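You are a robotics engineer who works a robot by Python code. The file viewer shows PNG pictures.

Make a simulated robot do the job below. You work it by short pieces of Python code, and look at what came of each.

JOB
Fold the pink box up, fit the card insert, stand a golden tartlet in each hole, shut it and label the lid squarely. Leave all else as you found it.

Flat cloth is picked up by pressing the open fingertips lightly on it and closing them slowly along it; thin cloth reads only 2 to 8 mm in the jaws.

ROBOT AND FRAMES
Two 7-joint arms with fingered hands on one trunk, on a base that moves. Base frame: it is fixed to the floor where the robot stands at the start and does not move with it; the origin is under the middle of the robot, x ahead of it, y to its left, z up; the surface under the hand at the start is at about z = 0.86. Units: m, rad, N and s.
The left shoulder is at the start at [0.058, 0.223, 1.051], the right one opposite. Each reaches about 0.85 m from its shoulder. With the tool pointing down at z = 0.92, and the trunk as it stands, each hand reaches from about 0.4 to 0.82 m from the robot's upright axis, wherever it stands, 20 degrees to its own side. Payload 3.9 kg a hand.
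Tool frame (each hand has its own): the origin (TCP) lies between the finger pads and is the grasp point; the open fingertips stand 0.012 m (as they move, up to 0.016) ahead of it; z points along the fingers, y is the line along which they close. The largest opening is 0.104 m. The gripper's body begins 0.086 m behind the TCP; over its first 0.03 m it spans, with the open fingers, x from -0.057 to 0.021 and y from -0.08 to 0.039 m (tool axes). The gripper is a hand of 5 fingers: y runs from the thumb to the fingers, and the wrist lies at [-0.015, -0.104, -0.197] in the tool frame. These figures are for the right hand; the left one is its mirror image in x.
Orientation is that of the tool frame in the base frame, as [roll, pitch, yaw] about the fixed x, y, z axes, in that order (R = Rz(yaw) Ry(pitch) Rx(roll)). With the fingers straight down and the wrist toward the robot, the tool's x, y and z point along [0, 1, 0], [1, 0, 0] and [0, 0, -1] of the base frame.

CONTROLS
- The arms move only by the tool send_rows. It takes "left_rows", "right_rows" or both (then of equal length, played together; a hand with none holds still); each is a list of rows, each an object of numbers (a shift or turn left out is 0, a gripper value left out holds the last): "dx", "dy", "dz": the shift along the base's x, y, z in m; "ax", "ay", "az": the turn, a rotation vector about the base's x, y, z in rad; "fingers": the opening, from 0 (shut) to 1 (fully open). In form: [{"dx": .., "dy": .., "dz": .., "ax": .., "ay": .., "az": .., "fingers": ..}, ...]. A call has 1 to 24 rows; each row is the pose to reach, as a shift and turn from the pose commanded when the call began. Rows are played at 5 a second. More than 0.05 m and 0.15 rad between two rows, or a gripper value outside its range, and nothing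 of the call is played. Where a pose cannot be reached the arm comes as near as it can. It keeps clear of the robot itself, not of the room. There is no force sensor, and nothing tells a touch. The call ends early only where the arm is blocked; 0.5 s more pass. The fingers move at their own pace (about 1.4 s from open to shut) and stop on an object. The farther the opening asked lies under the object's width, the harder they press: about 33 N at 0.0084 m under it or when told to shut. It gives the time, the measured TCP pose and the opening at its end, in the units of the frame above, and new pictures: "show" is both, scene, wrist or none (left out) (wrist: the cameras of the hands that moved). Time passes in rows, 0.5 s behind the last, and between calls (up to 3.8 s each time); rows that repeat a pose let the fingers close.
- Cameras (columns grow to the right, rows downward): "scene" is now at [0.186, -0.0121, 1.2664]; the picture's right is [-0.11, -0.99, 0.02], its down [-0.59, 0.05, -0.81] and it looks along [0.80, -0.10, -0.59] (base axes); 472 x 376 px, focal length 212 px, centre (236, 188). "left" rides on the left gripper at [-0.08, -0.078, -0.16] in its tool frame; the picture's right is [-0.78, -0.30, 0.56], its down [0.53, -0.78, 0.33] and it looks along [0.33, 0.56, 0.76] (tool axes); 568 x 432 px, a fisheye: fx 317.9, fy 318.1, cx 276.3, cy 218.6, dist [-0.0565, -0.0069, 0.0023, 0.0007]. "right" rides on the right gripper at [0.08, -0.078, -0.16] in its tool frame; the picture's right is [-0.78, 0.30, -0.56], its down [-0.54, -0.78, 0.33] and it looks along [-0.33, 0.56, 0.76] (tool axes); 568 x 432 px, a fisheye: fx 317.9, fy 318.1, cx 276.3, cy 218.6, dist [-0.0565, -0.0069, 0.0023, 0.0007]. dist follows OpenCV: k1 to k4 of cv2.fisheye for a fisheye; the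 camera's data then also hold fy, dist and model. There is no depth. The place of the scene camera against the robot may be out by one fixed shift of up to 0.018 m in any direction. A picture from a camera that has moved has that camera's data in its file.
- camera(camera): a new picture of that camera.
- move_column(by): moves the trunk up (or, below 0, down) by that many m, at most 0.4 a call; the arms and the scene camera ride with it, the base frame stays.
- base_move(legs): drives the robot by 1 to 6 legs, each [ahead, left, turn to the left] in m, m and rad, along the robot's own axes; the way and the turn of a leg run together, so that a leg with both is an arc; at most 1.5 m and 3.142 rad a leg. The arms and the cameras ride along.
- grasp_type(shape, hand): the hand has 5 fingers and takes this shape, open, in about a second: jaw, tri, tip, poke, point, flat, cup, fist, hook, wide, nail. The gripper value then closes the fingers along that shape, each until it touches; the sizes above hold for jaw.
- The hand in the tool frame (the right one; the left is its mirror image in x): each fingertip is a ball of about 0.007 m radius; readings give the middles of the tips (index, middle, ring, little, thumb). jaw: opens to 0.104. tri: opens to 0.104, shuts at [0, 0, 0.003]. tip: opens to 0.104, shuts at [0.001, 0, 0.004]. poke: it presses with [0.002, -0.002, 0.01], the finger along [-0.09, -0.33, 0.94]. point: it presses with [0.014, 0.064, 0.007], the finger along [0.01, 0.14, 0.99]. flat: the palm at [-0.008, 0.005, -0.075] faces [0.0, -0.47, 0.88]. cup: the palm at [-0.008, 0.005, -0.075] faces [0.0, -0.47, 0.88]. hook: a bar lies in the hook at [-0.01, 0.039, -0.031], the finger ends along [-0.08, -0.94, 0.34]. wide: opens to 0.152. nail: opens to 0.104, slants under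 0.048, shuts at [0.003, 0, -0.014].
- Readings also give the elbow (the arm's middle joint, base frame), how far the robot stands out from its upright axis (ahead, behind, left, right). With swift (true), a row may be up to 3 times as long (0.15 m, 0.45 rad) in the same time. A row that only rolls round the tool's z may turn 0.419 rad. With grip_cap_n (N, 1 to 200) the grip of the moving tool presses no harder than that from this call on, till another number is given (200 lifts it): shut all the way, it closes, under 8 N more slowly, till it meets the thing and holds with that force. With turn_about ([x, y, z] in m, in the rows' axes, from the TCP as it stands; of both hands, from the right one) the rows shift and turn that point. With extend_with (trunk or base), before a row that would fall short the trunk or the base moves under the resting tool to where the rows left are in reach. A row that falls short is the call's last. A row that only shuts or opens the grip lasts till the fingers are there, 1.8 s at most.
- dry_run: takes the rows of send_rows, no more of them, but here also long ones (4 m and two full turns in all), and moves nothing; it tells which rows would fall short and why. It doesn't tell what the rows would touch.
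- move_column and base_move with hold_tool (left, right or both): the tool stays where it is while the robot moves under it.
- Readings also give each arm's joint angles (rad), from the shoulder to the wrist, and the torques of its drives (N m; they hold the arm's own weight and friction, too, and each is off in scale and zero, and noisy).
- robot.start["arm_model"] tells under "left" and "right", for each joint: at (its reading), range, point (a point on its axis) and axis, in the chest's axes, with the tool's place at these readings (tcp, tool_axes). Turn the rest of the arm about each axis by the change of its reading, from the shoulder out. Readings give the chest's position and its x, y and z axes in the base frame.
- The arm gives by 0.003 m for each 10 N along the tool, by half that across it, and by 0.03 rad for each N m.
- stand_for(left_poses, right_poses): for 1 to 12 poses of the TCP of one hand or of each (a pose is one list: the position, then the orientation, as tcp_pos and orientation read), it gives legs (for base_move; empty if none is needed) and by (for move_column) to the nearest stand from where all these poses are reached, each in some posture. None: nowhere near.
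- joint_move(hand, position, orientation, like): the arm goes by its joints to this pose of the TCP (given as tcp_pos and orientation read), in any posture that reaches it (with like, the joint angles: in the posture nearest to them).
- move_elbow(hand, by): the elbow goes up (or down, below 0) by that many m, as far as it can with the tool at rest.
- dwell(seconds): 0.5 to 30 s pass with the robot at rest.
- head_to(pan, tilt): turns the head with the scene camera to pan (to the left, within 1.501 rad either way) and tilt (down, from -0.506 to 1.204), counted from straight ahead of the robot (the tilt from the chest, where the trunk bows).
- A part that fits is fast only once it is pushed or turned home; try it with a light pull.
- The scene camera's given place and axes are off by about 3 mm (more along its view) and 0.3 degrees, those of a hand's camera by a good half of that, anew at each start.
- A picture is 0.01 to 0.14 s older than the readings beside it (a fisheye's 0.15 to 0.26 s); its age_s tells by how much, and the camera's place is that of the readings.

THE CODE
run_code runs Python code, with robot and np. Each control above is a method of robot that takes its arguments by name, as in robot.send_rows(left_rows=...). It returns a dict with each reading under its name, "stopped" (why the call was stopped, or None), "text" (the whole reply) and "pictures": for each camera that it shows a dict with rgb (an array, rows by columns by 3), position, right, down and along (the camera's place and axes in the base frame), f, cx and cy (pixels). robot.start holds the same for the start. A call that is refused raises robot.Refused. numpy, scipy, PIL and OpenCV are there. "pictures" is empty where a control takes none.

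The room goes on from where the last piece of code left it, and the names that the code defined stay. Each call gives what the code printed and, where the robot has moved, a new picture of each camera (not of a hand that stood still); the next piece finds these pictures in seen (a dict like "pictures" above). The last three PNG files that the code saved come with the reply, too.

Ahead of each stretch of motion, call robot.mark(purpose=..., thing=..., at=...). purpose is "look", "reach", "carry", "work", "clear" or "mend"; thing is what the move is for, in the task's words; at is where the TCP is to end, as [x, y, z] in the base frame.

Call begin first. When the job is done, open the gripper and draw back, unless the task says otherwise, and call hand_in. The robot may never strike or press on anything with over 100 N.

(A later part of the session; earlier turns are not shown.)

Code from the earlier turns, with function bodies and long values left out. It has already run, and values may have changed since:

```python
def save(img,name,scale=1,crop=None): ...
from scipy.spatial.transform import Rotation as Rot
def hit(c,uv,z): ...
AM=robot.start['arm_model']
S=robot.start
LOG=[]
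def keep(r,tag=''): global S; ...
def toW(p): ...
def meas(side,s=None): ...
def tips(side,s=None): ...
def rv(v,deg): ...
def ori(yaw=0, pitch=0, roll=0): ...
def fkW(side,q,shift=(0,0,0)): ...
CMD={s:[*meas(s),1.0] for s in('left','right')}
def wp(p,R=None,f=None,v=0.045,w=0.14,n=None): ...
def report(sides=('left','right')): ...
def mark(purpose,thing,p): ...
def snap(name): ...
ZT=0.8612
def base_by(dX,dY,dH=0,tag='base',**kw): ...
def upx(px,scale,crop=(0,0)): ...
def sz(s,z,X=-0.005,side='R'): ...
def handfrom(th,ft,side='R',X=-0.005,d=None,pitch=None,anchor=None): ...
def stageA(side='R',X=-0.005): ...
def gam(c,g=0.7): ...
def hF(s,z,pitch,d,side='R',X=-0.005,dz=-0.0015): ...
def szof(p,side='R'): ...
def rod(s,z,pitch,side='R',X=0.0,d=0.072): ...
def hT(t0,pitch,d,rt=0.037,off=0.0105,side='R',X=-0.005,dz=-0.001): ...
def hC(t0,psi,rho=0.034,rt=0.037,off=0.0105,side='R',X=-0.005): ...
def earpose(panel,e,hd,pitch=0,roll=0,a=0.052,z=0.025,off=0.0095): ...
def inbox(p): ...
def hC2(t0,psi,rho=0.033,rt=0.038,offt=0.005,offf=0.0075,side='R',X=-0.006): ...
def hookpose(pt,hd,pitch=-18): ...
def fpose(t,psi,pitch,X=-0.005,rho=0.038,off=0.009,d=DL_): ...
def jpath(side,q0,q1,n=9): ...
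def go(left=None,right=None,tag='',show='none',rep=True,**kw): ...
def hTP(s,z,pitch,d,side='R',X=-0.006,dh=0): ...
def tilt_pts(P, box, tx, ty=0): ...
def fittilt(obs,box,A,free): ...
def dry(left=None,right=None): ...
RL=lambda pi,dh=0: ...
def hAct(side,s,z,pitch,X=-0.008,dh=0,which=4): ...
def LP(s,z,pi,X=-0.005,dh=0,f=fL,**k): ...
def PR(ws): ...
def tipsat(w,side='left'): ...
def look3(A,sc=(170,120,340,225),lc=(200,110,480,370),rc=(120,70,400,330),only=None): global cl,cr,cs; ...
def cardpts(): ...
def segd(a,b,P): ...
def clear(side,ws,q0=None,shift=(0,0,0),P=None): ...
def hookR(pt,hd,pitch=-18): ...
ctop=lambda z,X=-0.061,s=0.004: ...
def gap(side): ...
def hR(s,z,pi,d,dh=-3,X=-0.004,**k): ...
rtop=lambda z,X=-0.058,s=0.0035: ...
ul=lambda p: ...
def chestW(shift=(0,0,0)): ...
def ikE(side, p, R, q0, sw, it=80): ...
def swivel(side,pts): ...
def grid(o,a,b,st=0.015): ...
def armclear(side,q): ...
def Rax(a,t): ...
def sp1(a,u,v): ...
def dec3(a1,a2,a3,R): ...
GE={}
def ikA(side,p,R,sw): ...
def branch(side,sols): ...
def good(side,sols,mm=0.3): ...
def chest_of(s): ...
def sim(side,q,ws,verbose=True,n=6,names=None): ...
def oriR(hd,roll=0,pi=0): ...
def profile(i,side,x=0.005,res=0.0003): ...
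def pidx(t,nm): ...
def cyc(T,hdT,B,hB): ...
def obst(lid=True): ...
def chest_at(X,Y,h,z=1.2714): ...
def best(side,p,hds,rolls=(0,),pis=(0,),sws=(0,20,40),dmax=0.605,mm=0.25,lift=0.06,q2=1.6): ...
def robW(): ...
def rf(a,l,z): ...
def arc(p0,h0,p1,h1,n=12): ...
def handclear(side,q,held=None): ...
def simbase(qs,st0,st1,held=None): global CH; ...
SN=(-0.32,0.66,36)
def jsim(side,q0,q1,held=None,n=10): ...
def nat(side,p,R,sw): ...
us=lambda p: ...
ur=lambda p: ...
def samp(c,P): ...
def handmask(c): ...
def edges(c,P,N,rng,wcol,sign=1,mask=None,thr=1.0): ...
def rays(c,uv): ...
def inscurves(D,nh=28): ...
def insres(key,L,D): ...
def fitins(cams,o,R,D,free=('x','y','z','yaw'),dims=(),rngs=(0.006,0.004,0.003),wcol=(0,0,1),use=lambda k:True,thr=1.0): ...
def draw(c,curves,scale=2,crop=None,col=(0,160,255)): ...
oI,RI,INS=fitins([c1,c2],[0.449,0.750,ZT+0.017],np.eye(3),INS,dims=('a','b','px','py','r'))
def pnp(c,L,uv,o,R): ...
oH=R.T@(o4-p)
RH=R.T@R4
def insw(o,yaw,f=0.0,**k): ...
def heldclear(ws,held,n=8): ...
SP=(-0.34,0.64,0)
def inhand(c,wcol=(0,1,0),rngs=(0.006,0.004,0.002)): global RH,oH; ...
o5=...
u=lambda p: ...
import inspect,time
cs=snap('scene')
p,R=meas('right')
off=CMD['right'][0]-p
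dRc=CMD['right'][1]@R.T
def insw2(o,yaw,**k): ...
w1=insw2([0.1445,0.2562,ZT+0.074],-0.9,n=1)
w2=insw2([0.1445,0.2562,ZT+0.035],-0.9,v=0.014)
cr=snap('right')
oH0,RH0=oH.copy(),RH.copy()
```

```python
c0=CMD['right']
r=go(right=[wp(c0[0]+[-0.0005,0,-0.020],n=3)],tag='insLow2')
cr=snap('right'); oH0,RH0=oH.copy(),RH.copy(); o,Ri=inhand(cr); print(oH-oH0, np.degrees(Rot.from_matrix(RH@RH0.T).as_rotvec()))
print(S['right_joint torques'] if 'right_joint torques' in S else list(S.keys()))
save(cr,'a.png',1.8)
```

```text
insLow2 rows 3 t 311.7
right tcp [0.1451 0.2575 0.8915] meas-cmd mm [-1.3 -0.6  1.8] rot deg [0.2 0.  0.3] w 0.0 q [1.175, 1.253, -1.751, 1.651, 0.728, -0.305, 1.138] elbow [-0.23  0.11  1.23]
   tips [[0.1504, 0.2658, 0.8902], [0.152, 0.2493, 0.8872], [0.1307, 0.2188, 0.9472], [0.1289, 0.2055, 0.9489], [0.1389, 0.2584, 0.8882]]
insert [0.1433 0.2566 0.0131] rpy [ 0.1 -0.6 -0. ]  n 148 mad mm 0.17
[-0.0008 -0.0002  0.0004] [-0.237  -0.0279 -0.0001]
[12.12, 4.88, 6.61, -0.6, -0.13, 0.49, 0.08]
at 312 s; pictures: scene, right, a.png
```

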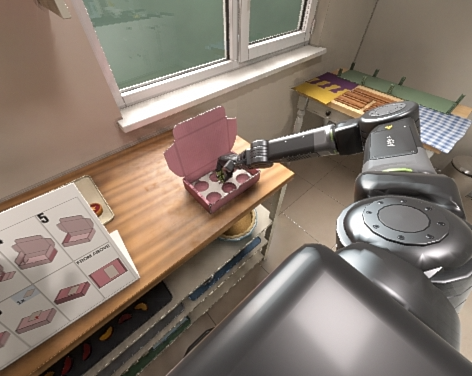

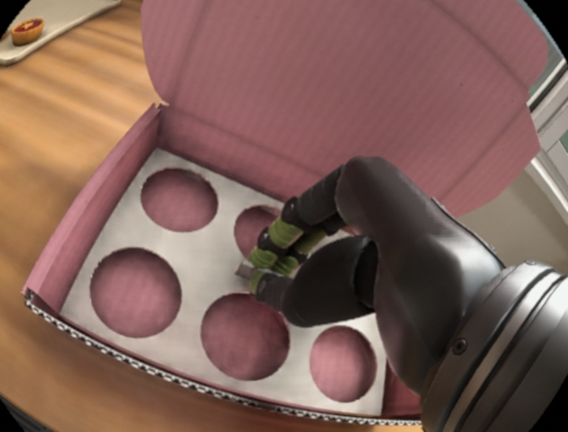

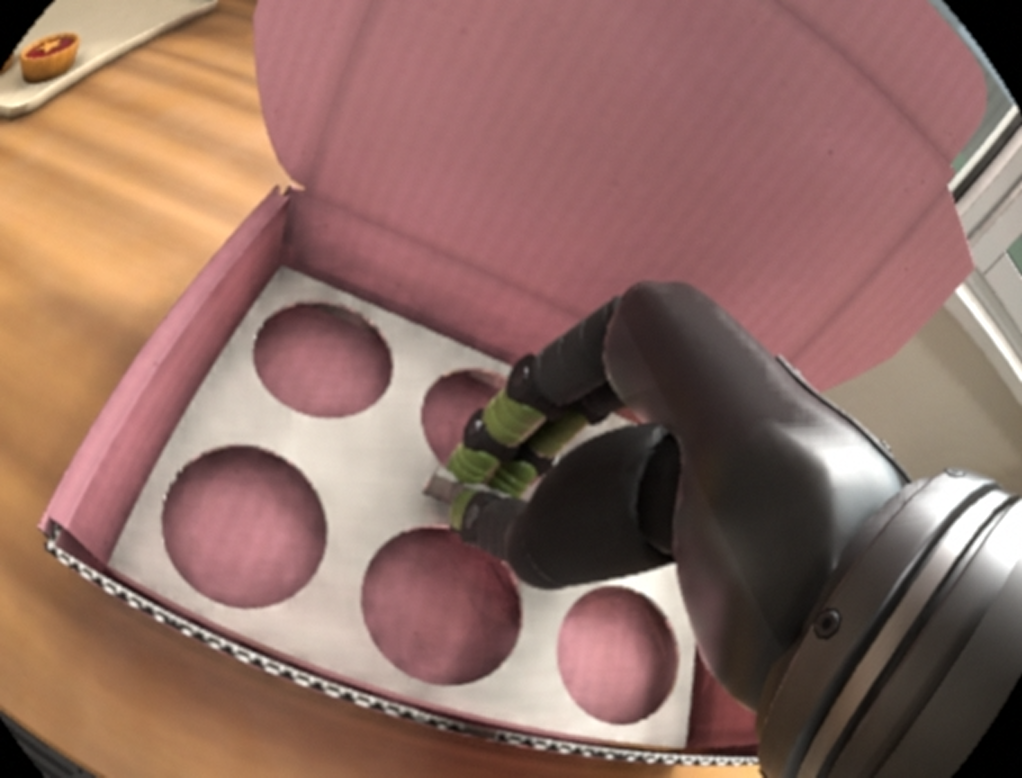

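```python
print(S['stands out'] if 'stands out' in S else list(S.keys()))
TT={'T1':(0.331,0.665),'T2':(0.310,0.739),'T3':(0.309,0.813),'T4':(0.395,0.897),'T5':(0.486,0.930),'T6':(0.486,1.034)}
IC=np.array([0.1433,0.2566])
HO={n:np.r_[IC+[sx*0.0377,sy*0.0715],ZT+0.022] for n,(sx,sy) in dict(FL=(-1,1),FM=(-1,0),FR=(-1,-1),BL=(1,1),BM=(1,0),BR=(1,-1)).items()}
def score(p,hds,ro,pi,sws=(-10,10,25,40),keys=('card','cab','wall','lid')):
    sh=chestW()[0]+chestW()[1]@GE['right']['P'][1]; b=(-9,)
    for hd in hds:
        R=ori(hd,pi,ro); d=np.linalg.norm(p+R@GE['right']['wt']-sh)
        if d>0.61: continue
        for sw in sws:
            s=nat('right',p,R,sw)
            if s is None or s[0]<0.05: continue
            c=armclear('right',s[1])[0]; c=min(c[k] for k in keys)
            v=min(s[0]/0.25,(c+0.0)/0.025,2)
            if v>b[0]: b=(round(v,2),hd,sw,round(s[0],2),c,round(d,3))
    return b
t0=time.time(); res=[]
for z in (1.2714,):
  for Y in (0.5,0.58,0.66,0.72):
    for h in (10,20,30,40):
        CH=chest_at(-0.32,Y,h,z); ro,pi=14,0
        out={k:score(np.r_[TT[k],ZT+0.022],(50,65,80,95),ro,pi) for k in('T1','T3')}
        out.update({k:score(HO[k],(-45,) if k[0]=='B' else (45,-45),ro,pi) for k in('FL','FR','BL','BR')})
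        print(Y,h,{k:v[:3] for k,v in out.items()})
CH=None; print(time.time()-t0)
```

```text
[0.533, 0.303, 0.585, 0.593]
0.5 10 {'T1': (-9,), 'T3': (-9,), 'FL': (2, 45, -10), 'FR': (2, 45, 10), 'BL': (2, -45, 10), 'BR': (2, -45, -10)}
0.5 20 {'T1': (-9,), 'T3': (-9,), 'FL': (2, 45, 10), 'FR': (0.57, 45, 40), 'BL': (1.89, -45, 10), 'BR': (1.94, -45, 25)}
0.5 30 {'T1': (1.48, 50, 25), 'T3': (-9,), 'FL': (1.76, 45, 40), 'FR': (1.12, 45, 25), 'BL': (1.42, -45, 10), 'BR': (1.59, -45, 40)}
0.5 40 {'T1': (1.44, 65, 25), 'T3': (-9,), 'FL': (1.52, 45, 40), 'FR': (1.08, 45, 25), 'BL': (1.04, -45, 25), 'BR': (1.36, -45, 40)}
0.58 10 {'T1': (-9,), 'T3': (-9,), 'FL': (2, 45, -10), 'FR': (1.81, -45, 25), 'BL': (2, -45, -10), 'BR': (2, -45, -10)}
0.58 20 {'T1': (1.68, 50, 10), 'T3': (-9,), 'FL': (0.92, -45, 25), 'FR': (1.5, -45, 40), 'BL': (1.81, -45, -10), 'BR': (-9,)}
0.58 30 {'T1': (1.72, 50, 25), 'T3': (-0.16, 50, -10), 'FL': (1.37, 45, 40), 'FR': (1.28, -45, 40), 'BL': (1.4, -45, 25), 'BR': (2, -45, 40)}
0.58 40 {'T1': (1.64, 50, 25), 'T3': (0.84, 65, -10), 'FL': (1.45, 45, 40), 'FR': (0.94, 45, 25), 'BL': (1.1, -45, 40), 'BR': (1.35, -45, 40)}
0.66 10 {'T1': (-9,), 'T3': (-9,), 'FL': (2, 45, 10), 'FR': (2, 45, 10), 'BL': (2, -45, -10), 'BR': (2, -45, 25)}
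0.66 20 {'T1': (1.88, 50, 10), 'T3': (-0.76, 50, -10), 'FL': (0.59, 45, 25), 'FR': (2, -45, 40), 'BL': (2.0, -45, 25), 'BR': (2, -45, 40)}
0.66 30 {'T1': (2.0, 50, 25), 'T3': (0.24, 65, -10), 'FL': (1.15, 45, 25), 'FR': (1.32, -45, 40), 'BL': (1.67, -45, 40), 'BR': (1.89, -45, 40)}
0.66 40 {'T1': (2, 95, -10), 'T3': (0.96, 65, 25), 'FL': (1.03, 45, 25), 'FR': (1.08, 45, 25), 'BL': (1.46, -45, 40), 'BR': (1.29, -45, 40)}
0.72 10 {'T1': (-9,), 'T3': (-9,), 'FL': (1.79, -45, 25), 'FR': (2, 45, -10), 'BL': (2, -45, -10), 'BR': (2, -45, 25)}
0.72 20 {'T1': (2.0, 50, -10), 'T3': (-0.68, 50, -10), 'FL': (1.48, -45, 40), 'FR': (1.97, -45, 40), 'BL': (-9,), 'BR': (2, -45, 40)}
0.72 30 {'T1': (2, 80, -10), 'T3': (0.24, 65, 25), 'FL': (1.28, -45, 40), 'FR': (1.42, 45, -10), 'BL': (2, -45, 40), 'BR': (1.64, -45, 40)}
0.72 40 {'T1': (2, 50, 25), 'T3': (0.88, 80, 25), 'FL': (0.94, 45, 25), 'FR': (1.1, 45, 10), 'BL': (1.36, -45, 40), 'BR': (1.23, -45, 40)}
2.598517417907715
at 312 s; pictures: none, as the robot has not moved
```

```python
OB=obst(True); CH=None
c0=CMD['right']; q0=np.array(S['right_joint angles'])
ws=[wp(c0[0],c0[1],0.22,n=1),wp(c0[0]+[0,0,0.04],c0[1],0.22),wp(c0[0]+[-0.01,-0.01,0.12],c0[1],0.4),wp([0.105,0.19,1.17],ori(30,0,14),0.6)]
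q,_,_,_=sim('right',q0,ws)
print(handclear('right',q))
print(simbase({'left':np.array(S['left_joint angles']),'right':q},SP,SN))
CH=chest_at(*SN); print(fkW('right',q)[0]); CH=None
dry(right=ws)
```

```text
0 e0.000 m0.82 sw19 d0.46 {'card': 0.319, 'cab': 0.408, 'wall': 0.46, 'lid': 0.091} [ 1.2  1.2 -1.7  1.6  0.7 -0.3  1.1] el [-0.23  0.11  1.22]
   1 e0.000 m0.78 sw16 d0.44 {'card': 0.319, 'cab': 0.383, 'wall': 0.46, 'lid': 0.091} [ 1.3  1.3 -1.8  1.7  0.9 -0.4  1. ] el [-0.24  0.11  1.24]
   2 e0.000 m0.68 sw10 d0.42 {'card': 0.327, 'cab': 0.354, 'wall': 0.461, 'lid': 0.097} [ 1.5  1.4 -1.8  1.8  1.2 -0.5  0.8] el [-0.27  0.1   1.26]
   3 e0.000 m0.69 sw-8 d0.51 {'card': 0.372, 'cab': 0.352, 'wall': 0.459, 'lid': 0.112} [ 1.8  1.3 -1.5  1.4  2.1 -1.3 -0.4] el [-0.25  0.1   1.29]
{'card': 0.395, 'cab': 0.302, 'wall': 0.405, 'lid': 0.066}
{'lhandcard': 0.067, 'rarmcab': -0.016, 'rarmlid': 0.11, 'rhandcard': 0.124, 'rhandcab': 0.119, 'rhandlid': 0.03, 'Xmax': np.float64(-0.32)}
[0.3088 0.5657 1.1675]
right every row is in reach
at 312 s; pictures: scene
```

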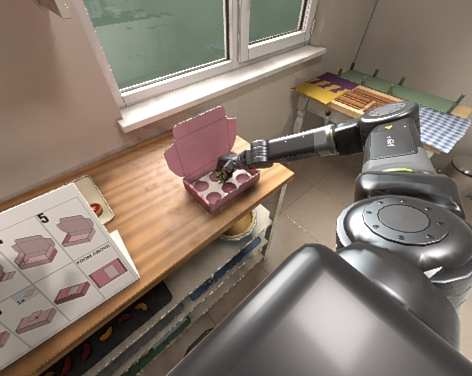

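```python
qL=np.array(S['left_joint angles'])
for P in ([0.06,0.20,1.05],[0.04,0.22,1.02],[0.07,0.24,1.02],[0.05,0.25,1.0],[0.08,0.22,1.12]):
  for hd in (20,35):
    ws=[wp(c0[0]+[0,0,0.04],c0[1],0.22),wp(c0[0]+[-0.01,0,0.09],c0[1],0.4),wp(P,ori(hd,0,14),0.6)]
    q,c,m,e=sim('right',q0,ws,False)
    sb=simbase({'right':q},SP,SN); CH=chest_at(*SN); pe=fkW('right',q); CH=None
    print(P,hd,'m%.2f'%m,q.round(1),sb,pe[0].round(3))
```

```text
[0.06, 0.2, 1.05] 20 m0.69 [ 1.6  1.6 -1.7  1.7  2.  -0.9 -0.3] {'rarmcard': 0.13, 'rarmcab': 0.09, 'rarmlid': -0.006, 'rhandcard': 0.111, 'rhandlid': -0.002, 'Xmax': np.float64(-0.32)} [0.267 0.547 1.048]
[0.06, 0.2, 1.05] 35 m0.69 [ 1.6  1.5 -1.7  1.5  2.2 -1.1 -0.7] {'rarmcard': 0.132, 'rarmcab': 0.071, 'rarmlid': -0.008, 'rhandcard': 0.096, 'rhandlid': -0.001, 'Xmax': np.float64(-0.32)} [0.267 0.547 1.048]
[0.04, 0.22, 1.02] 20 m0.68 [ 1.5  1.6 -1.7  1.8  1.9 -0.8 -0.3] {'rarmcard': 0.11, 'rarmcab': 0.131, 'rarmlid': -0.001, 'rhandcard': 0.091, 'rhandlid': -0.004, 'Xmax': np.float64(-0.32)} [0.239 0.551 1.018]
[0.04, 0.22, 1.02] 35 m0.69 [ 1.5  1.5 -1.7  1.7  2.1 -0.9 -0.7] {'rarmcard': 0.11, 'rarmcab': 0.111, 'rarmlid': -0.01, 'rhandcard': 0.076, 'rhandlid': -0.002, 'Xmax': np.float64(-0.32)} [0.239 0.551 1.018]
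[0.07, 0.24, 1.02] 20 m0.69 [ 1.5  1.5 -1.7  1.8  1.9 -0.8 -0.2] {'rarmcard': 0.088, 'rarmcab': 0.123, 'rarmlid': -0.004, 'rhandcard': 0.086, 'rhandlid': -0.002, 'Xmax': np.float64(-0.32)} [0.251 0.585 1.017]
[0.07, 0.24, 1.02] 35 m0.69 [ 1.5  1.4 -1.7  1.6  2.1 -0.9 -0.6] {'rarmcard': 0.091, 'rarmcab': 0.105, 'rarmlid': -0.013, 'rhandcard': 0.074, 'rhandlid': -0.004, 'Xmax': np.float64(-0.32)} [0.251 0.585 1.017]
[0.05, 0.25, 1.0] 20 m0.67 [ 1.5  1.5 -1.8  1.8  1.9 -0.7 -0.2] {'rarmcard': 0.081, 'rarmlid': 0.008, 'rhandcard': 0.066, 'rhandlid': -0.004, 'Xmax': np.float64(-0.32)} [0.229 0.581 0.997]
[0.05, 0.25, 1.0] 35 m0.69 [ 1.5  1.5 -1.7  1.7  2.1 -0.8 -0.6] {'rarmcard': 0.082, 'rarmcab': 0.133, 'rarmlid': -0.001, 'rhandcard': 0.049, 'rhandlid': -0.002, 'Xmax': np.float64(-0.32)} [0.229 0.581 0.997]
[0.08, 0.22, 1.12] 20 m0.69 [ 1.7  1.5 -1.6  1.7  1.9 -1.1 -0.2] {'rarmcard': 0.136, 'rarmcab': 0.046, 'rarmlid': 0.062, 'rhandcard': 0.08, 'rhandlid': -0.0, 'Xmax': np.float64(-0.32)} [0.271 0.575 1.117]
[0.08, 0.22, 1.12] 35 m0.69 [ 1.7  1.4 -1.6  1.5  2.1 -1.2 -0.5] {'rarmcard': 0.139, 'rarmcab': 0.017, 'rarmlid': 0.061, 'rhandcard': 0.081, 'rhandlid': -0.004, 'Xmax': np.float64(-0.32)} [0.271 0.575 1.117]
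at 312 s; pictures: none, as the robot has not moved
```

```python
print(AM['right']['range'])
for st in [(-0.32,0.66,36),(-0.32,0.72,30),(-0.32,0.70,24)]:
    CH=chest_at(*st); print(st, 'shoulder',(chestW()[0]+chestW()[1]@GE['right']['P'][1]).round(3))
    for k in('T1','T2','T3'):
        print(k,[(ro,score(np.r_[TT[k],ZT+0.022],(50,60,70,80,90,100),ro,0)) for ro in (12,20)])
    for k,hd in(('FL',45),('FL',-45),('FR',45),('FR',-45),('BL',-45),('BR',-45)):
        for sw in(-50,-30,-10,10,30):
            s=ikA('right',HO[k],ori(hd,0,14),sw)
            s=[x for x in s if x[1][5]<0]
            if s: print('   ',k,hd,sw,round(s[0][0],2),s[0][1].round(1),end=' |')
        print()
CH=None
```

```text
[[-1.15192, 2.96706], [-0.40143, 2.56563], [-2.56563, 2.56563], [0.03491, 2.51327], [-2.86234, 2.86234], [-2.00713, 2.00713], [-3.00197, 3.00197]]
(-0.32, 0.66, 36) shoulder [-0.181  0.486  1.272]
T1 [(12, (2, 50, 25, 0.57, 0.052, np.float64(0.53))), (20, (1.52, 70, 10, 0.49, 0.038, np.float64(0.593)))]
T2 [(12, (2, 80, -10, 0.9, 0.058, np.float64(0.581))), (20, (2, 60, -10, 1.03, 0.057, np.float64(0.563)))]
T3 [(12, (0.68, 70, 10, 0.72, 0.017, np.float64(0.583))), (20, (1.0, 60, -10, 0.88, 0.025, np.float64(0.583)))]
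    FL 45 -50 0.36 [-0.5  0.4  1.1  1.8  1.3 -1.6 -0.8] |    FL 45 -30 0.4 [-0.7  0.5  1.   1.8  1.5 -1.4 -0.8] |    FL 45 -10 0.15 [-1.   0.7  0.9  1.8  1.7 -1.1 -0.8] |    FL 45 10 0.24 [ 1.9  2.3 -2.3  1.8  2.  -0.8 -0.9] |    FL 45 30 0.32 [ 1.5  2.2 -2.2  1.8  2.4 -0.6 -1.1] |
    FL -45 -50 0.2 [-0.6  0.   0.9  2.3  0.2 -1.3  0.9] |    FL -45 -30 0.2 [-0.8  0.3  0.7  2.3  0.2 -1.2  1.2] |    FL -45 -10 0.1 [-1.1  0.5  0.6  2.3  0.2 -1.2  1.6] |    FL -45 10 0.04 [ 1.9  2.4 -2.5  2.3  0.1 -1.1  2. ] |    FL -45 30 0.09 [ 1.6  2.1 -2.5  2.3  0.1 -1.1  2.3] |
    FR 45 -50 0.24 [-0.5  0.6  1.3  1.3  1.3 -1.8 -1.2] |    FR 45 -30 0.39 [-0.8  0.7  1.2  1.3  1.6 -1.5 -1.2] |    FR 45 -10 0.16 [ 2.1  2.4 -2.1  1.3  1.9 -1.3 -1.2] |    FR 45 10 0.27 [ 1.9  2.3 -2.2  1.3  2.2 -1.1 -1.3] |    FR 45 30 0.29 [ 1.7  2.2 -2.3  1.3  2.6 -1.  -1.5] |
    FR -45 -50 0.52 [-0.6  0.1  1.3  2.   0.5 -1.2  0.5] |    FR -45 -30 0.32 [-0.8  0.2  1.1  2.   0.6 -1.   0.8] |    FR -45 -10 0.06 [-1.1  0.4  1.   2.   0.6 -0.9  1.1] |    FR -45 10 -0.04 [ 1.8  2.6 -2.2  2.   0.5 -0.7  1.4] |    FR -45 30 0.15 [ 1.5  2.4 -2.3  2.   0.3 -0.6  1.9] |
    BL -45 -50 0.38 [-0.5  0.3  0.8  2.1  0.2 -1.3  1. ] |    BL -45 -30 0.38 [-0.7  0.5  0.7  2.1  0.2 -1.3  1.3] |    BL -45 -10 0.22 [-0.9  0.7  0.6  2.1  0.3 -1.2  1.7] |    BL -45 10 0.06 [ 1.9  2.2 -2.5  2.1  0.3 -1.1  2. ] |    BL -45 30 0.26 [ 1.5  1.9 -2.3  2.1  0.3 -1.   2.4] |
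    BR -45 -50 0.64 [-0.5  0.3  1.1  1.8  0.5 -1.2  0.6] |    BR -45 -30 0.39 [-0.8  0.5  1.   1.8  0.6 -1.   0.9] |    BR -45 -10 0.13 [-1.   0.6  0.9  1.8  0.6 -0.9  1.2] |    BR -45 10 0.21 [ 1.8  2.4 -2.3  1.8  0.6 -0.7  1.5] |    BR -45 30 0.32 [ 1.5  2.2 -2.2  1.8  0.4 -0.6  1.9] |
(-0.32, 0.72, 30) shoulder [-0.2    0.532  1.272]
T1 [(12, (2, 50, 25, 0.54, 0.053, np.float64(0.544))), (20, (2, 70, -10, 0.63, 0.051, np.float64(0.608)))]
T2 [(12, (1.92, 80, 10, 0.57, 0.048, np.float64(0.589))), (20, (2, 60, -10, 0.96, 0.057, np.float64(0.573)))]
T3 [(12, (0.28, 70, 25, 0.33, 0.007, np.float64(0.585))), (20, (0.52, 60, -10, 0.85, 0.013, np.float64(0.586)))]
    FL 45 -50 0.34 [-0.4  0.5  1.1  1.6  1.3 -1.7 -0.9] |    FL 45 -30 0.48 [-0.7  0.7  1.   1.6  1.6 -1.4 -0.9] |    FL 45 -10 0.23 [-0.9  0.8  0.9  1.6  1.8 -1.2 -0.9] |    FL 45 10 0.27 [ 1.9  2.2 -2.3  1.6  2.1 -0.9 -1. ] |    FL 45 30 0.32 [ 1.6  2.  -2.2  1.6  2.5 -0.7 -1.3] |
    FL -45 -50 0.32 [-0.6  0.2  0.9  2.2  0.3 -1.2  0.8] |    FL -45 -30 0.32 [-0.8  0.4  0.8  2.2  0.3 -1.2  1.1] |    FL -45 -10 0.13 [-1.   0.6  0.7  2.2  0.3 -1.1  1.5] |    FL -45 10 0.12 [ 1.9  2.3 -2.4  2.2  0.2 -1.   1.8] |    FL -45 30 0.2 [ 1.5  2.1 -2.4  2.2  0.1 -0.9  2.2] |
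    FR 45 -50 0.25 [-0.4  0.8  1.2  1.   1.3 -1.8 -1.3] |    FR 45 -30 0.42 [-0.6  0.9  1.1  1.   1.6 -1.6 -1.3] |    FR 45 -10 0.35 [ 2.3  2.2 -2.2  1.   1.9 -1.4 -1.4] |    FR 45 10 0.23 [ 2.1  2.1 -2.3  1.   2.3 -1.3 -1.4] |    FR 45 30 0.13 [ 1.8  2.  -2.4  1.   2.6 -1.2 -1.6] |
    FR -45 -50 0.62 [-0.5  0.3  1.2  1.8  0.6 -1.2  0.4] |    FR -45 -30 0.36 [-0.8  0.4  1.1  1.8  0.7 -1.   0.7] |    FR -45 -10 0.1 [-1.   0.5  1.   1.8  0.7 -0.8  0.9] |    FR -45 10 0.12 [ 1.8  2.4 -2.2  1.8  0.7 -0.6  1.3] |    FR -45 30 0.29 [ 1.5  2.3 -2.3  1.8  0.5 -0.5  1.7] |
    BL -45 -50 0.51 [-0.4  0.4  0.8  2.   0.3 -1.3  0.9] |    BL -45 -30 0.5 [-0.7  0.6  0.7  2.   0.3 -1.2  1.2] |    BL -45 -10 0.27 [-0.9  0.8  0.6  2.   0.4 -1.1  1.5] |    BL -45 10 0.08 [ 2.   2.1 -2.5  2.   0.4 -1.   1.9] |    BL -45 30 0.33 [ 1.5  1.9 -2.2  2.   0.3 -0.9  2.2] |
    BR -45 -50 0.71 [-0.4  0.5  1.1  1.6  0.6 -1.1  0.5] |    BR -45 -30 0.46 [-0.7  0.6  1.   1.6  0.7 -1.   0.8] |    BR -45 -10 0.2 [-0.9  0.8  0.9  1.6  0.7 -0.8  1. ] |    BR -45 10 0.28 [ 1.9  2.2 -2.3  1.6  0.7 -0.6  1.3] |    BR -45 30 0.33 [ 1.6  2.1 -2.2  1.6  0.6 -0.5  1.7] |
(-0.32, 0.7, 24) shoulder [-0.22   0.5    1.272]
T1 [(12, (2, 50, 10, 0.84, 0.051, np.float64(0.565))), (20, (1.87, 60, 10, 0.47, 0.047, np.float64(0.607)))]
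T2 [(12, (1.76, 70, -10, 0.78, 0.044, np.float64(0.594))), (20, (2, 60, -10, 0.76, 0.055, np.float64(0.596)))]
T3 [(12, (-0.36, 60, -10, 0.78, -0.009, np.float64(0.594))), (20, (0.04, 50, -10, 0.8, 0.001, np.float64(0.592)))]
    FL 45 -50 0.39 [-0.3  0.6  0.9  1.6  1.3 -1.6 -0.9] |    FL 45 -30 0.6 [-0.6  0.7  0.8  1.6  1.5 -1.4 -0.8] |    FL 45 -10 0.36 [-0.8  0.9  0.7  1.6  1.8 -1.1 -0.8] |    FL 45 10 0.12 [ 2.   2.  -2.4  1.6  2.1 -0.8 -0.9] |    FL 45 30 0.34 [ 1.6  1.8 -2.2  1.6  2.5 -0.6 -1.2] |
    FL -45 -50 0.31 [-0.5  0.3  0.7  2.2  0.2 -1.3  0.9] |    FL -45 -30 0.31 [-0.7  0.5  0.6  2.2  0.2 -1.2  1.3] |    FL -45 -10 0.24 [-0.9  0.8  0.5  2.2  0.3 -1.1  1.6] |    FL -45 10 -0.0 [-1.2  1.   0.5  2.2  0.2 -1.1  1.9] |    FL -45 30 0.22 [ 1.5  1.9 -2.3  2.2  0.2 -1.   2.3] |
    FR 45 -50 0.28 [-0.3  0.8  1.   1.1  1.3 -1.7 -1.2] |    FR 45 -30 0.47 [-0.5  0.9  0.9  1.1  1.6 -1.5 -1.2] |    FR 45 -10 0.44 [-0.7  1.   0.8  1.1  1.9 -1.4 -1.3] |    FR 45 10 0.2 [-1.   1.2  0.7  1.1  2.3 -1.2 -1.4] |    FR 45 30 0.08 [ 1.9  1.8 -2.5  1.1  2.6 -1.1 -1.5] |
    FR -45 -50 0.64 [-0.5  0.4  1.   1.9  0.5 -1.2  0.5] |    FR -45 -30 0.42 [-0.7  0.5  0.9  1.9  0.6 -1.   0.8] |    FR -45 -10 0.17 [-1.   0.7  0.8  1.9  0.6 -0.9  1.1] |    FR -45 10 0.25 [ 1.9  2.3 -2.3  1.9  0.6 -0.7  1.4] |    FR -45 30 0.32 [ 1.5  2.1 -2.2  1.9  0.4 -0.6  1.9] |
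    BL -45 -50 0.51 [-0.3  0.5  0.6  2.   0.2 -1.3  1. ] |    BL -45 -30 0.51 [-0.5  0.7  0.5  2.   0.3 -1.2  1.3] |    BL -45 -10 0.47 [-0.7  1.   0.4  2.   0.3 -1.1  1.6] |    BL -45 10 0.23 [-0.9  1.2  0.4  2.   0.4 -1.   2. ] |    BL -45 30 0.51 [ 1.3  1.7 -2.   2.   0.4 -0.9  2.3] |
    BR -45 -50 0.8 [-0.4  0.5  0.9  1.7  0.5 -1.2  0.6] |    BR -45 -30 0.57 [-0.6  0.7  0.8  1.7  0.6 -1.   0.9] |    BR -45 -10 0.32 [-0.8  0.9  0.7  1.7  0.6 -0.9  1.2] |    BR -45 10 0.15 [ 2.   2.1 -2.4  1.7  0.6 -0.7  1.5] |    BR -45 30 0.34 [ 1.5  1.9 -2.2  1.7  0.5 -0.5  1.9] |
at 312 s; pictures: none, as the robot has not moved
```

```python
def anyik(p,R,sw,side='right'):
    s=[x for x in ikA(side,np.array(p),R,sw) if x[1][5]<0 and x[1][1]<1.57]; return s[0] if s else None
for st in [(-0.325,0.70,24),(-0.325,0.68,20)]:
    CH=chest_at(*st); print(st)
    for k,hd in(('T1',50),('T1',60),('T2',60),('T2',70)):
        print(k,hd,end=': ')
        for sw in(-60,-45,-30,-15,0,15):
            s=anyik(np.r_[TT[k],ZT+0.022],ori(hd,0,16),sw)
            if s: print(sw,'m%.2f'%s[0],'c%.3f'%min(armclear('right',s[1])[0].values()),end=' | ')
        print()
    for k,hd in(('BL',-45),('BM',-45),('BR',-45)):
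        print(k,hd,end=': ')
        for sw in(-60,-45,-30,-15,0,15):
            s=anyik(HO[k],ori(hd,0,16),sw)
            if s: print(sw,'m%.2f'%s[0],'c%.3f'%min(armclear('right',s[1])[0].values()),armclear('right',s[1])[1][3].round(2),end=' | ')
        print()
CH=None
for t,s in LOG[-12:]:
    CH=None; So=S; S=s
    try:
        q=np.array(s['right_joint angles']); print(t,q.round(1),'sw %.0f'%swivel('right',fkW('right',q)[2]),toW(s['right_tcp_pos']).round(2))
    finally: S=So
```

```text
(-0.325, 0.7, 24)
T1 50: -60 m0.78 c0.061 | -45 m0.89 c0.051 | -30 m0.91 c0.043 | -15 m0.91 c0.040 | 0 m0.88 c0.042 | 15 m0.57 c0.049 | 
T1 60: -60 m0.71 c0.059 | -45 m0.72 c0.051 | -30 m0.72 c0.046 | -15 m0.72 c0.044 | 0 m0.72 c0.047 | 15 m0.44 c0.053 | 
T2 60: -60 m0.76 c0.032 | -45 m0.82 c0.040 | -30 m0.82 c0.046 | -15 m0.82 c0.048 | 0 m0.82 c0.048 | 15 m0.51 c0.047 | 
T2 70: -60 m0.61 c0.028 | -45 m0.61 c0.035 | -30 m0.61 c0.039 | -15 m0.61 c0.040 | 0 m0.61 c0.041 | 15 m0.40 c0.040 | 
BL -45: -60 m0.53 c0.066 [-0.23  0.36  0.97] | -45 m0.53 c0.066 [-0.23  0.3   1.01] | -30 m0.53 c0.066 [-0.23  0.26  1.05] | -15 m0.51 c0.066 [-0.21  0.22  1.1 ] | 0 m0.36 c0.066 [-0.18  0.19  1.16] | 15 m0.14 c0.066 [-0.15  0.19  1.21] | 
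BM -45: -60 m0.66 c0.065 [-0.22  0.35  0.98] | -45 m0.66 c0.065 [-0.24  0.3   1.01] | -30 m0.59 c0.065 [-0.24  0.25  1.06] | -15 m0.42 c0.065 [-0.23  0.22  1.11] | 0 m0.23 c0.065 [-0.22  0.19  1.16] | 15 m-0.02 c0.065 [-0.19  0.18  1.21] | 
BR -45: -60 m0.82 c0.064 [-0.21  0.33  0.99] | -45 m0.74 c0.065 [-0.23  0.29  1.02] | -30 m0.57 c0.065 [-0.24  0.25  1.06] | -15 m0.39 c0.065 [-0.24  0.21  1.11] | 0 m0.19 c0.065 [-0.23  0.19  1.16] | 15 m-0.06 c0.065 [-0.21  0.18  1.21] | 
(-0.325, 0.68, 20)
T1 50: -60 m0.77 c0.060 | -45 m0.77 c0.052 | -30 m0.77 c0.046 | -15 m0.77 c0.044 | 0 m0.77 c0.046 | 15 m0.53 c0.051 | 
T1 60: -60 m0.54 c0.061 | -45 m0.54 c0.056 | -30 m0.54 c0.052 | -15 m0.54 c0.052 | 0 m0.54 c0.053 | 15 m0.39 c0.057 | 
T2 60: -60 m0.63 c0.029 | -45 m0.63 c0.035 | -30 m0.63 c0.040 | -15 m0.63 c0.042 | 0 m0.63 c0.042 | 15 m0.45 c0.040 | 
T2 70: -60 m0.25 c0.017 | -45 m0.25 c0.020 | -30 m0.25 c0.021 | -15 m0.25 c0.022 | 0 m0.25 c0.022 | 15 m0.25 c0.021 | 
BL -45: -60 m0.53 c0.066 [-0.23  0.33  0.97] | -45 m0.53 c0.066 [-0.23  0.28  1.01] | -30 m0.53 c0.066 [-0.22  0.23  1.05] | -15 m0.53 c0.066 [-0.2   0.19  1.1 ] | 0 m0.53 c0.066 [-0.17  0.17  1.16] | 15 m0.53 c0.066 [-0.13  0.17  1.21] | 
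BM -45: -60 m0.65 c0.065 [-0.23  0.32  0.98] | -45 m0.65 c0.065 [-0.24  0.27  1.01] | -30 m0.65 c0.065 [-0.24  0.23  1.06] | -15 m0.57 c0.065 [-0.23  0.19  1.11] | 0 m0.42 c0.065 [-0.21  0.17  1.16] | 15 m0.20 c0.065 [-0.18  0.16  1.21] | 
BR -45: -60 m0.81 c0.065 [-0.22  0.31  0.99] | -45 m0.81 c0.065 [-0.24  0.26  1.02] | -30 m0.67 c0.065 [-0.24  0.22  1.06] | -15 m0.51 c0.065 [-0.24  0.19  1.11] | 0 m0.32 c0.065 [-0.23  0.16  1.16] | 15 m0.07 c0.065 [-0.2   0.15  1.21] | 
toSN [ 0.8  1.  -0.2  1.8  1.2 -1.7  0.2] sw -46 [0.27 0.63 1.18]
triR [ 0.8  1.  -0.2  1.8  1.2 -1.7  0.2] sw -47 [0.27 0.63 1.18]
elb [ 1.9  1.4 -1.6  1.8  1.6 -1.2  0.3] sw -8 [0.27 0.63 1.18]
head [ 1.9  1.4 -1.6  1.8  1.6 -1.2  0.3] sw -8 [0.27 0.63 1.18]
toIns [ 1.4  0.7 -1.8  1.   1.1 -0.7  1.3] sw 14 [0.45 0.75 0.94]
gripIns [ 1.3  0.6 -1.8  0.8  1.1 -0.6  1.2] sw 15 [0.45 0.75 0.89]
liftIns [ 1.4  0.7 -1.8  1.   1.1 -0.7  1.3] sw 14 [0.45 0.75 0.95]
upIns [ 1.8  1.6 -1.5  1.7  1.7 -1.   0.2] sw -10 [0.32 0.55 1.19]
toSP [ 1.8  1.6 -1.5  1.7  1.7 -1.   0.2] sw -10 [0.1  0.17 1.19]
hovIns [ 1.4  1.3 -1.8  1.8  1.  -0.4  0.9] sw 14 [0.15 0.25 0.96]
insLow1 [ 1.2  1.3 -1.8  1.7  0.8 -0.3  1.1] sw 18 [0.15 0.26 0.91]
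insLow2 [ 1.2  1.3 -1.8  1.7  0.7 -0.3  1.1] sw 19 [0.15 0.26 0.89]
at 312 s; pictures: none, as the robot has not moved
```

```python
def sc2(p,hds,ro,pi,sws=(-45,-30,-15)):
    sh=chestW()[0]+chestW()[1]@GE['right']['P'][1]; b=(-9,0,0,0)
    for hd in hds:
        R=ori(hd,pi,ro); d=np.linalg.norm(p+R@GE['right']['wt']-sh)
        if d>0.612: continue
        mm,cc=9,9
        for sw in sws:
            s=anyik(p,R,sw)
            if s is None: mm=-1; break
            mm=min(mm,s[0]); cc=min(cc,*armclear('right',s[1])[0].values())
        v=min(mm/0.25,cc/0.025,2)
        if v>b[0]: b=(round(v,2),hd,round(mm,2),cc)
    return b
for Y in (0.68,0.72,0.76,0.80):
  for h in (28,34,40,46):
    CH=chest_at(-0.32,Y,h)
    for ro in (18,):
        out={k:sc2(np.r_[TT[k],ZT+0.022],(50,60,70,80,90),ro,0) for k in('T1','T2','T3')}
        out.update({k:sc2(HO[k],(-45,),ro,0) for k in('BL','BM','BR')})
        print(Y,h,ro,out)
CH=None
```

```text
0.68 28 18 {'T1': (1.8, 70, 0.61, 0.045), 'T2': (2, 60, 0.87, 0.052), 'T3': (0.0, 60, 0.72, 0.0), 'BL': (1.58, -45, 0.39, 0.068), 'BM': (1.29, -45, 0.32, 0.067), 'BR': (1.18, -45, 0.29, 0.067)}
0.68 34 18 {'T1': (1.96, 80, 0.58, 0.049), 'T2': (2, 60, 0.85, 0.052), 'T3': (0.48, 60, 0.9, 0.012), 'BL': (1.08, -45, 0.27, 0.068), 'BM': (0.91, -45, 0.23, 0.067), 'BR': (0.84, -45, 0.21, 0.067)}
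0.68 40 18 {'T1': (1.44, 80, 0.56, 0.036), 'T2': (2, 60, 0.83, 0.052), 'T3': (0.76, 60, 0.91, 0.019), 'BL': (0.75, -45, 0.19, 0.068), 'BM': (0.66, -45, 0.17, 0.067), 'BR': (0.63, -45, 0.16, 0.067)}
0.68 46 18 {'T1': (1.76, 90, 0.44, 0.045), 'T2': (2, 60, 0.81, 0.052), 'T3': (0.92, 60, 0.89, 0.023), 'BL': (0.56, -45, 0.14, 0.068), 'BM': (0.51, -45, 0.13, 0.067), 'BR': (0.48, -45, 0.12, 0.067)}
0.72 28 18 {'T1': (2, 70, 0.64, 0.053), 'T2': (1.88, 60, 0.83, 0.047), 'T3': (-0.12, 60, 0.84, -0.003), 'BL': (1.39, -45, 0.35, 0.068), 'BM': (1.21, -45, 0.3, 0.067), 'BR': (1.17, -45, 0.29, 0.067)}
0.72 34 18 {'T1': (2, 80, 0.53, 0.057), 'T2': (2, 60, 0.81, 0.052), 'T3': (0.24, 60, 0.89, 0.006), 'BL': (0.96, -45, 0.24, 0.068), 'BM': (0.86, -45, 0.22, 0.067), 'BR': (0.84, -45, 0.21, 0.067)}
0.72 40 18 {'T1': (1.84, 80, 0.51, 0.046), 'T2': (2, 60, 0.79, 0.052), 'T3': (0.48, 60, 0.87, 0.012), 'BL': (0.69, -45, 0.17, 0.068), 'BM': (0.64, -45, 0.16, 0.067), 'BR': (0.62, -45, 0.15, 0.067)}
0.72 46 18 {'T1': (1.6, 80, 0.49, 0.04), 'T2': (2, 60, 0.77, 0.052), 'T3': (0.6, 60, 0.85, 0.015), 'BL': (0.53, -45, 0.13, 0.068), 'BM': (0.5, -45, 0.12, 0.067), 'BR': (0.47, -45, 0.12, 0.067)}
0.76 28 18 {'T1': (2, 70, 0.61, 0.061), 'T2': (1.56, 50, 0.87, 0.039), 'T3': (-0.36, 60, 0.87, -0.009), 'BL': (1.27, -45, 0.32, 0.068), 'BM': (1.17, -45, 0.29, 0.067), 'BR': (1.19, -45, 0.3, 0.067)}
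0.76 34 18 {'T1': (2, 70, 0.59, 0.052), 'T2': (1.72, 60, 0.76, 0.043), 'T3': (-0.08, 60, 0.85, -0.002), 'BL': (0.89, -45, 0.22, 0.068), 'BM': (0.84, -45, 0.21, 0.067), 'BR': (0.85, -45, 0.21, 0.067)}
0.76 40 18 {'T1': (1.87, 80, 0.47, 0.058), 'T2': (1.8, 60, 0.74, 0.045), 'T3': (0.08, 60, 0.83, 0.002), 'BL': (0.66, -45, 0.16, 0.068), 'BM': (0.62, -45, 0.16, 0.067), 'BR': (0.62, -45, 0.16, 0.067)}
0.76 46 18 {'T1': (1.77, 80, 0.44, 0.053), 'T2': (1.84, 70, 0.63, 0.046), 'T3': (0.2, 60, 0.8, 0.005), 'BL': (0.51, -45, 0.13, 0.068), 'BM': (0.48, -45, 0.12, 0.067), 'BR': (0.46, -45, 0.12, 0.067)}
0.8 28 18 {'T1': (2, 50, 0.76, 0.054), 'T2': (1.2, 50, 0.83, 0.03), 'T3': (-0.6, 50, 0.9, -0.015), 'BL': (1.2, -45, 0.3, 0.068), 'BM': (1.17, -45, 0.29, 0.067), 'BR': (1.24, -45, 0.31, 0.067)}
0.8 34 18 {'T1': (2, 50, 0.74, 0.051), 'T2': (1.36, 60, 0.72, 0.034), 'T3': (-0.44, 50, 0.88, -0.011), 'BL': (0.86, -45, 0.21, 0.068), 'BM': (0.84, -45, 0.21, 0.067), 'BR': (0.88, -45, 0.22, 0.067)}
0.8 40 18 {'T1': (2.0, 60, 0.62, 0.05), 'T2': (1.4, 60, 0.7, 0.035), 'T3': (-0.36, 70, 0.69, -0.009), 'BL': (0.63, -45, 0.16, 0.068), 'BM': (0.62, -45, 0.15, 0.067), 'BR': (0.64, -45, 0.16, 0.067)}
0.8 46 18 {'T1': (2.0, 50, 0.69, 0.05), 'T2': (1.4, 60, 0.67, 0.035), 'T3': (-0.24, 70, 0.67, -0.006), 'BL': (0.49, -45, 0.12, 0.068), 'BM': (0.47, -45, 0.12, 0.067), 'BR': (0.46, -45, 0.12, 0.067)}
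at 312 s; pictures: none, as the robot has not moved
```

```python
S1=(-0.325,0.69,23)
for P in ([0.06,0.30,1.0],[0.05,0.285,1.0],[0.04,0.29,1.0]):
  for hd in (0,20):
    ws=[wp(c0[0]+[0,0,0.04],c0[1],0.22),wp(c0[0]+[-0.015,0.005,0.085],c0[1],0.3),wp(P,ori(hd,0,16),0.4)]
    q,c,m,e=sim('right',q0,ws,False)
    sb=simbase({'left':qL,'right':q},SP,S1); CH=chest_at(*S1); pe=fkW('right',q); CH=None
    print(P,hd,'m%.2f'%m,q.round(1),sb,pe[0].round(3))
tl=[(t,s) for t,s in LOG]
print([t for t,s in LOG])
```

```text
[0.06, 0.3, 1.0] 0 m0.44 [ 1.5  1.5 -1.8  2.1  1.2 -0.6  0.8] {'lhandcard': 0.067, 'rarmcard': 0.109, 'rarmlid': 0.056, 'rhandcard': 0.09, 'rhandlid': 0.005, 'Xmax': np.float64(-0.325)} [0.181 0.539 0.997]
[0.06, 0.3, 1.0] 20 m0.61 [ 1.5  1.5 -1.8  1.9  1.7 -0.6  0. ] {'lhandcard': 0.067, 'rarmcard': 0.11, 'rarmlid': 0.039, 'rhandcard': 0.07, 'rhandlid': 0.01, 'Xmax': np.float64(-0.325)} [0.181 0.539 0.997]
[0.05, 0.285, 1.0] 0 m0.45 [ 1.5  1.6 -1.8  2.1  1.2 -0.6  0.7] {'lhandcard': 0.067, 'rarmcard': 0.127, 'rarmlid': 0.053, 'rhandcard': 0.104, 'rhandlid': 0.007, 'Xmax': np.float64(-0.325)} [0.178 0.521 0.997]
[0.05, 0.285, 1.0] 20 m0.61 [ 1.5  1.5 -1.8  1.9  1.8 -0.7 -0.1] {'lhandcard': 0.067, 'rarmcard': 0.127, 'rarmlid': 0.037, 'rhandcard': 0.085, 'rhandlid': 0.008, 'Xmax': np.float64(-0.325)} [0.178 0.521 0.997]
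[0.04, 0.29, 1.0] 0 m0.40 [ 1.4  1.6 -1.8  2.1  1.2 -0.6  0.7] {'lhandcard': 0.067, 'rarmcard': 0.127, 'rarmlid': 0.063, 'rhandcard': 0.1, 'rhandlid': 0.014, 'Xmax': np.float64(-0.325)} [0.167 0.522 0.997]
[0.04, 0.29, 1.0] 20 m0.57 [ 1.5  1.5 -1.8  1.9  1.8 -0.7 -0. ] {'lhandcard': 0.067, 'rarmcard': 0.126, 'rarmlid': 0.046, 'rhandcard': 0.081, 'rhandlid': 0.018, 'Xmax': np.float64(-0.325)} [0.167 0.522 0.997]
['col', 'base1', 'head1', 'Ldown', 'drag1', 'Lup', 'col2', 'jm', 'preEar', 'pinchEar', 'drag2', 'base2', 'square', 'Lhold', 'Fup', 'Fback', 'Lhold2', 'Fup2', 'Fup3', 'Fback2', 'Fup4', 'Fup5', 'Fback3', 'earFR', 'earFRback', 'LtoF', 'LpinchF', 'turn1', 'flat', 'turn2', 'Lhold3', 'Bpre', 'Bpre', 'Bup1', 'Bup2', 'Bback', 'Lhold4', 'jaw', 'earBRpre', 'earBR', 'SRpre', 'SRA', 'SRA2', 'SRB', 'SRB2', 'SRrel', 'SRrod', 'SRrod2', 'SRrod3', 'SRA3', 'rollR1', 'dragout', 'earFL', 'earBL', 'hook', 'Lears', 'ease', 'rollR2', 'wallup', 'rollR3', 'seatR', 'testR', 'pinchR', 'pinchR2', 'Lover', 'topR', 'topR2', 'testR2', 'jawL', 'gripR', 'base3', 'turn3', 'jm', 'turn4', 'SLup', 'pin1', 'setdown', 'hold5', 'pin2', 'pin3', 'pin4', 'toL', 'upL', 'rollL1', 'rollL2', 'pinchL', 'easeL', 'hookR', 'dragL', 'Rover', 'sqL', 'lowL', 'sqL2', 'topL', 'topL2', 'testL', 'jawR', 'toR', 'upR', 'rollR4', 'lowR', 'sqR', 'hookL', 'topR3', 'testR3', 'col2', 'travel', 'toSN', 'triR', 'elb', 'head', 'toIns', 'gripIns', 'liftIns', 'upIns', 'toSP', 'hovIns', 'insLow1', 'insLow2']
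at 312 s; pictures: none, as the robot has not moved
```

```python
P=[0.03,0.30,1.0]
mark('clear','card insert',P)
ws=[wp(c0[0],c0[1],0.18,n=1),wp(c0[0]+[0,0,0.002],c0[1],0.2,n=1),wp(c0[0]+[0,0,0.035],c0[1],0.2,n=1),wp(c0[0]+[-0.015,0.005,0.078],c0[1],0.25,n=1),wp(P,ori(20,0,16),0.3)]
r=go(right=ws,tag='relIns')
cr=snap('right')
oI,RI,_=fitins([cr],np.array([0.1433,0.2566,ZT+0.0135]),np.eye(3),INS,free=('x','y','z','yaw','rx','ry'),rngs=(0.006,0.004,0.002),wcol=(0,1,0),use=lambda k:k[0]=='h')
save(cr,'a.png',1.8)
```

```text
relIns rows 9 t 315.0
right tcp [0.0287 0.299  1.0036] meas-cmd mm [-1.3 -1.   3.6] rot deg [ 0.  -0.1  0.2] w 0.0288 q [1.422, 1.567, -1.705, 2.018, 1.709, -0.651, 0.038] elbow [-0.32  0.09  1.27]
   tips [[0.0458, 0.3159, 1.001], [0.0512, 0.2998, 0.997], [0.0354, 0.2601, 1.0506], [0.0386, 0.2485, 1.0529], [0.0067, 0.2917, 1.0014]]
insert [0.1422 0.2558 0.0125] rpy [-0.3  0.7  0.1]  n 46 mad mm 0.26
at 315 s; pictures: scene, right, a.png
```

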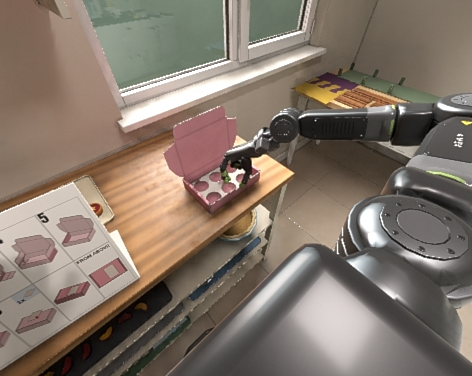

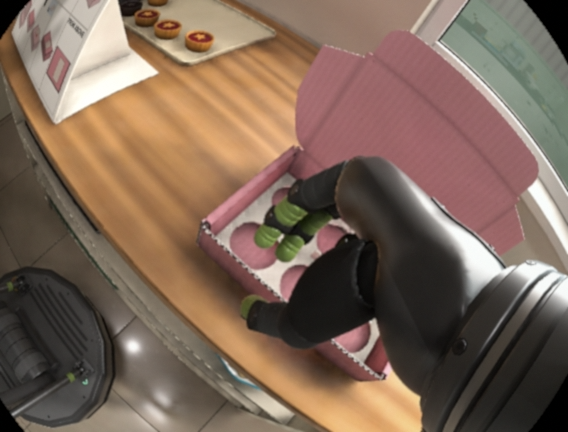

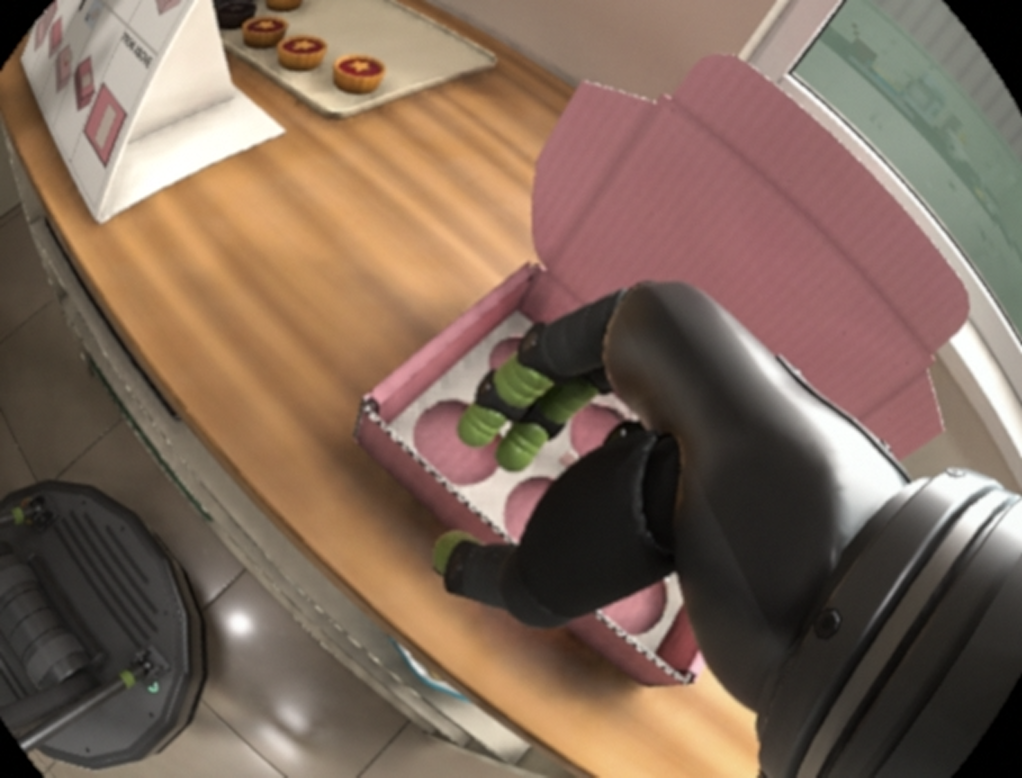

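```python
def base_to(st,tag='base',**kw):
    (x,y),h=robW(); old={s:(CMD[s][0]-meas(s)[0],CMD[s][1]@meas(s)[1].T) for s in('left','right')}
    r=base_by(st[0]-x,st[1]-y,st[2]-h,tag,**kw); Rz=rv([0,0,1],robW()[1]-h)
    for s in old: CMD[s][0]=CMD[s][0]+Rz@old[s][0]; CMD[s][1]=Rz@old[s][1]@Rz.T@CMD[s][1]
    return r
mark('reach','golden tartlet',np.r_[TT['T1'],ZT+0.022])
r=base_to(S1,'toS1'); print(r['stopped'])
r=keep(robot.grasp_type(shape='tip',hand='right'),'tipR'); CMD['right'][2]=1.0
report(['right'])
p,R=meas('right'); print(((tips('right')-p)@R).round(4))
cr=snap('right'); cs=snap('scene'); save(cr,'a.png',1.8); save(cs,'b.png',2)
```

```text
robot [-0.3276  0.6933] 23.031885611395026
None
right tcp [0.1497 0.5267 1.0035] meas-cmd mm [-0.9 -1.8  3.5] rot deg [ 0.1 -0.2  0.2] w 0.0995 q [1.422, 1.567, -1.705, 2.014, 1.712, -0.653, 0.035] elbow [-0.08  0.2   1.27]
   tips [[0.1911, 0.5678, 1.0019], [0.1612, 0.5083, 1.0441], [0.1715, 0.4937, 1.0505], [0.1791, 0.4844, 1.0527], [0.1066, 0.4867, 1.0011]]
[[ 0.0004  0.0583  0.0019]
 [-0.0092 -0.0044 -0.0449]
 [-0.0244 -0.0071 -0.0559]
 [-0.0353 -0.0081 -0.0614]
 [ 0.0004 -0.0588  0.0025]]
at 318 s; pictures: scene, right, left, a.png, b.png
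```

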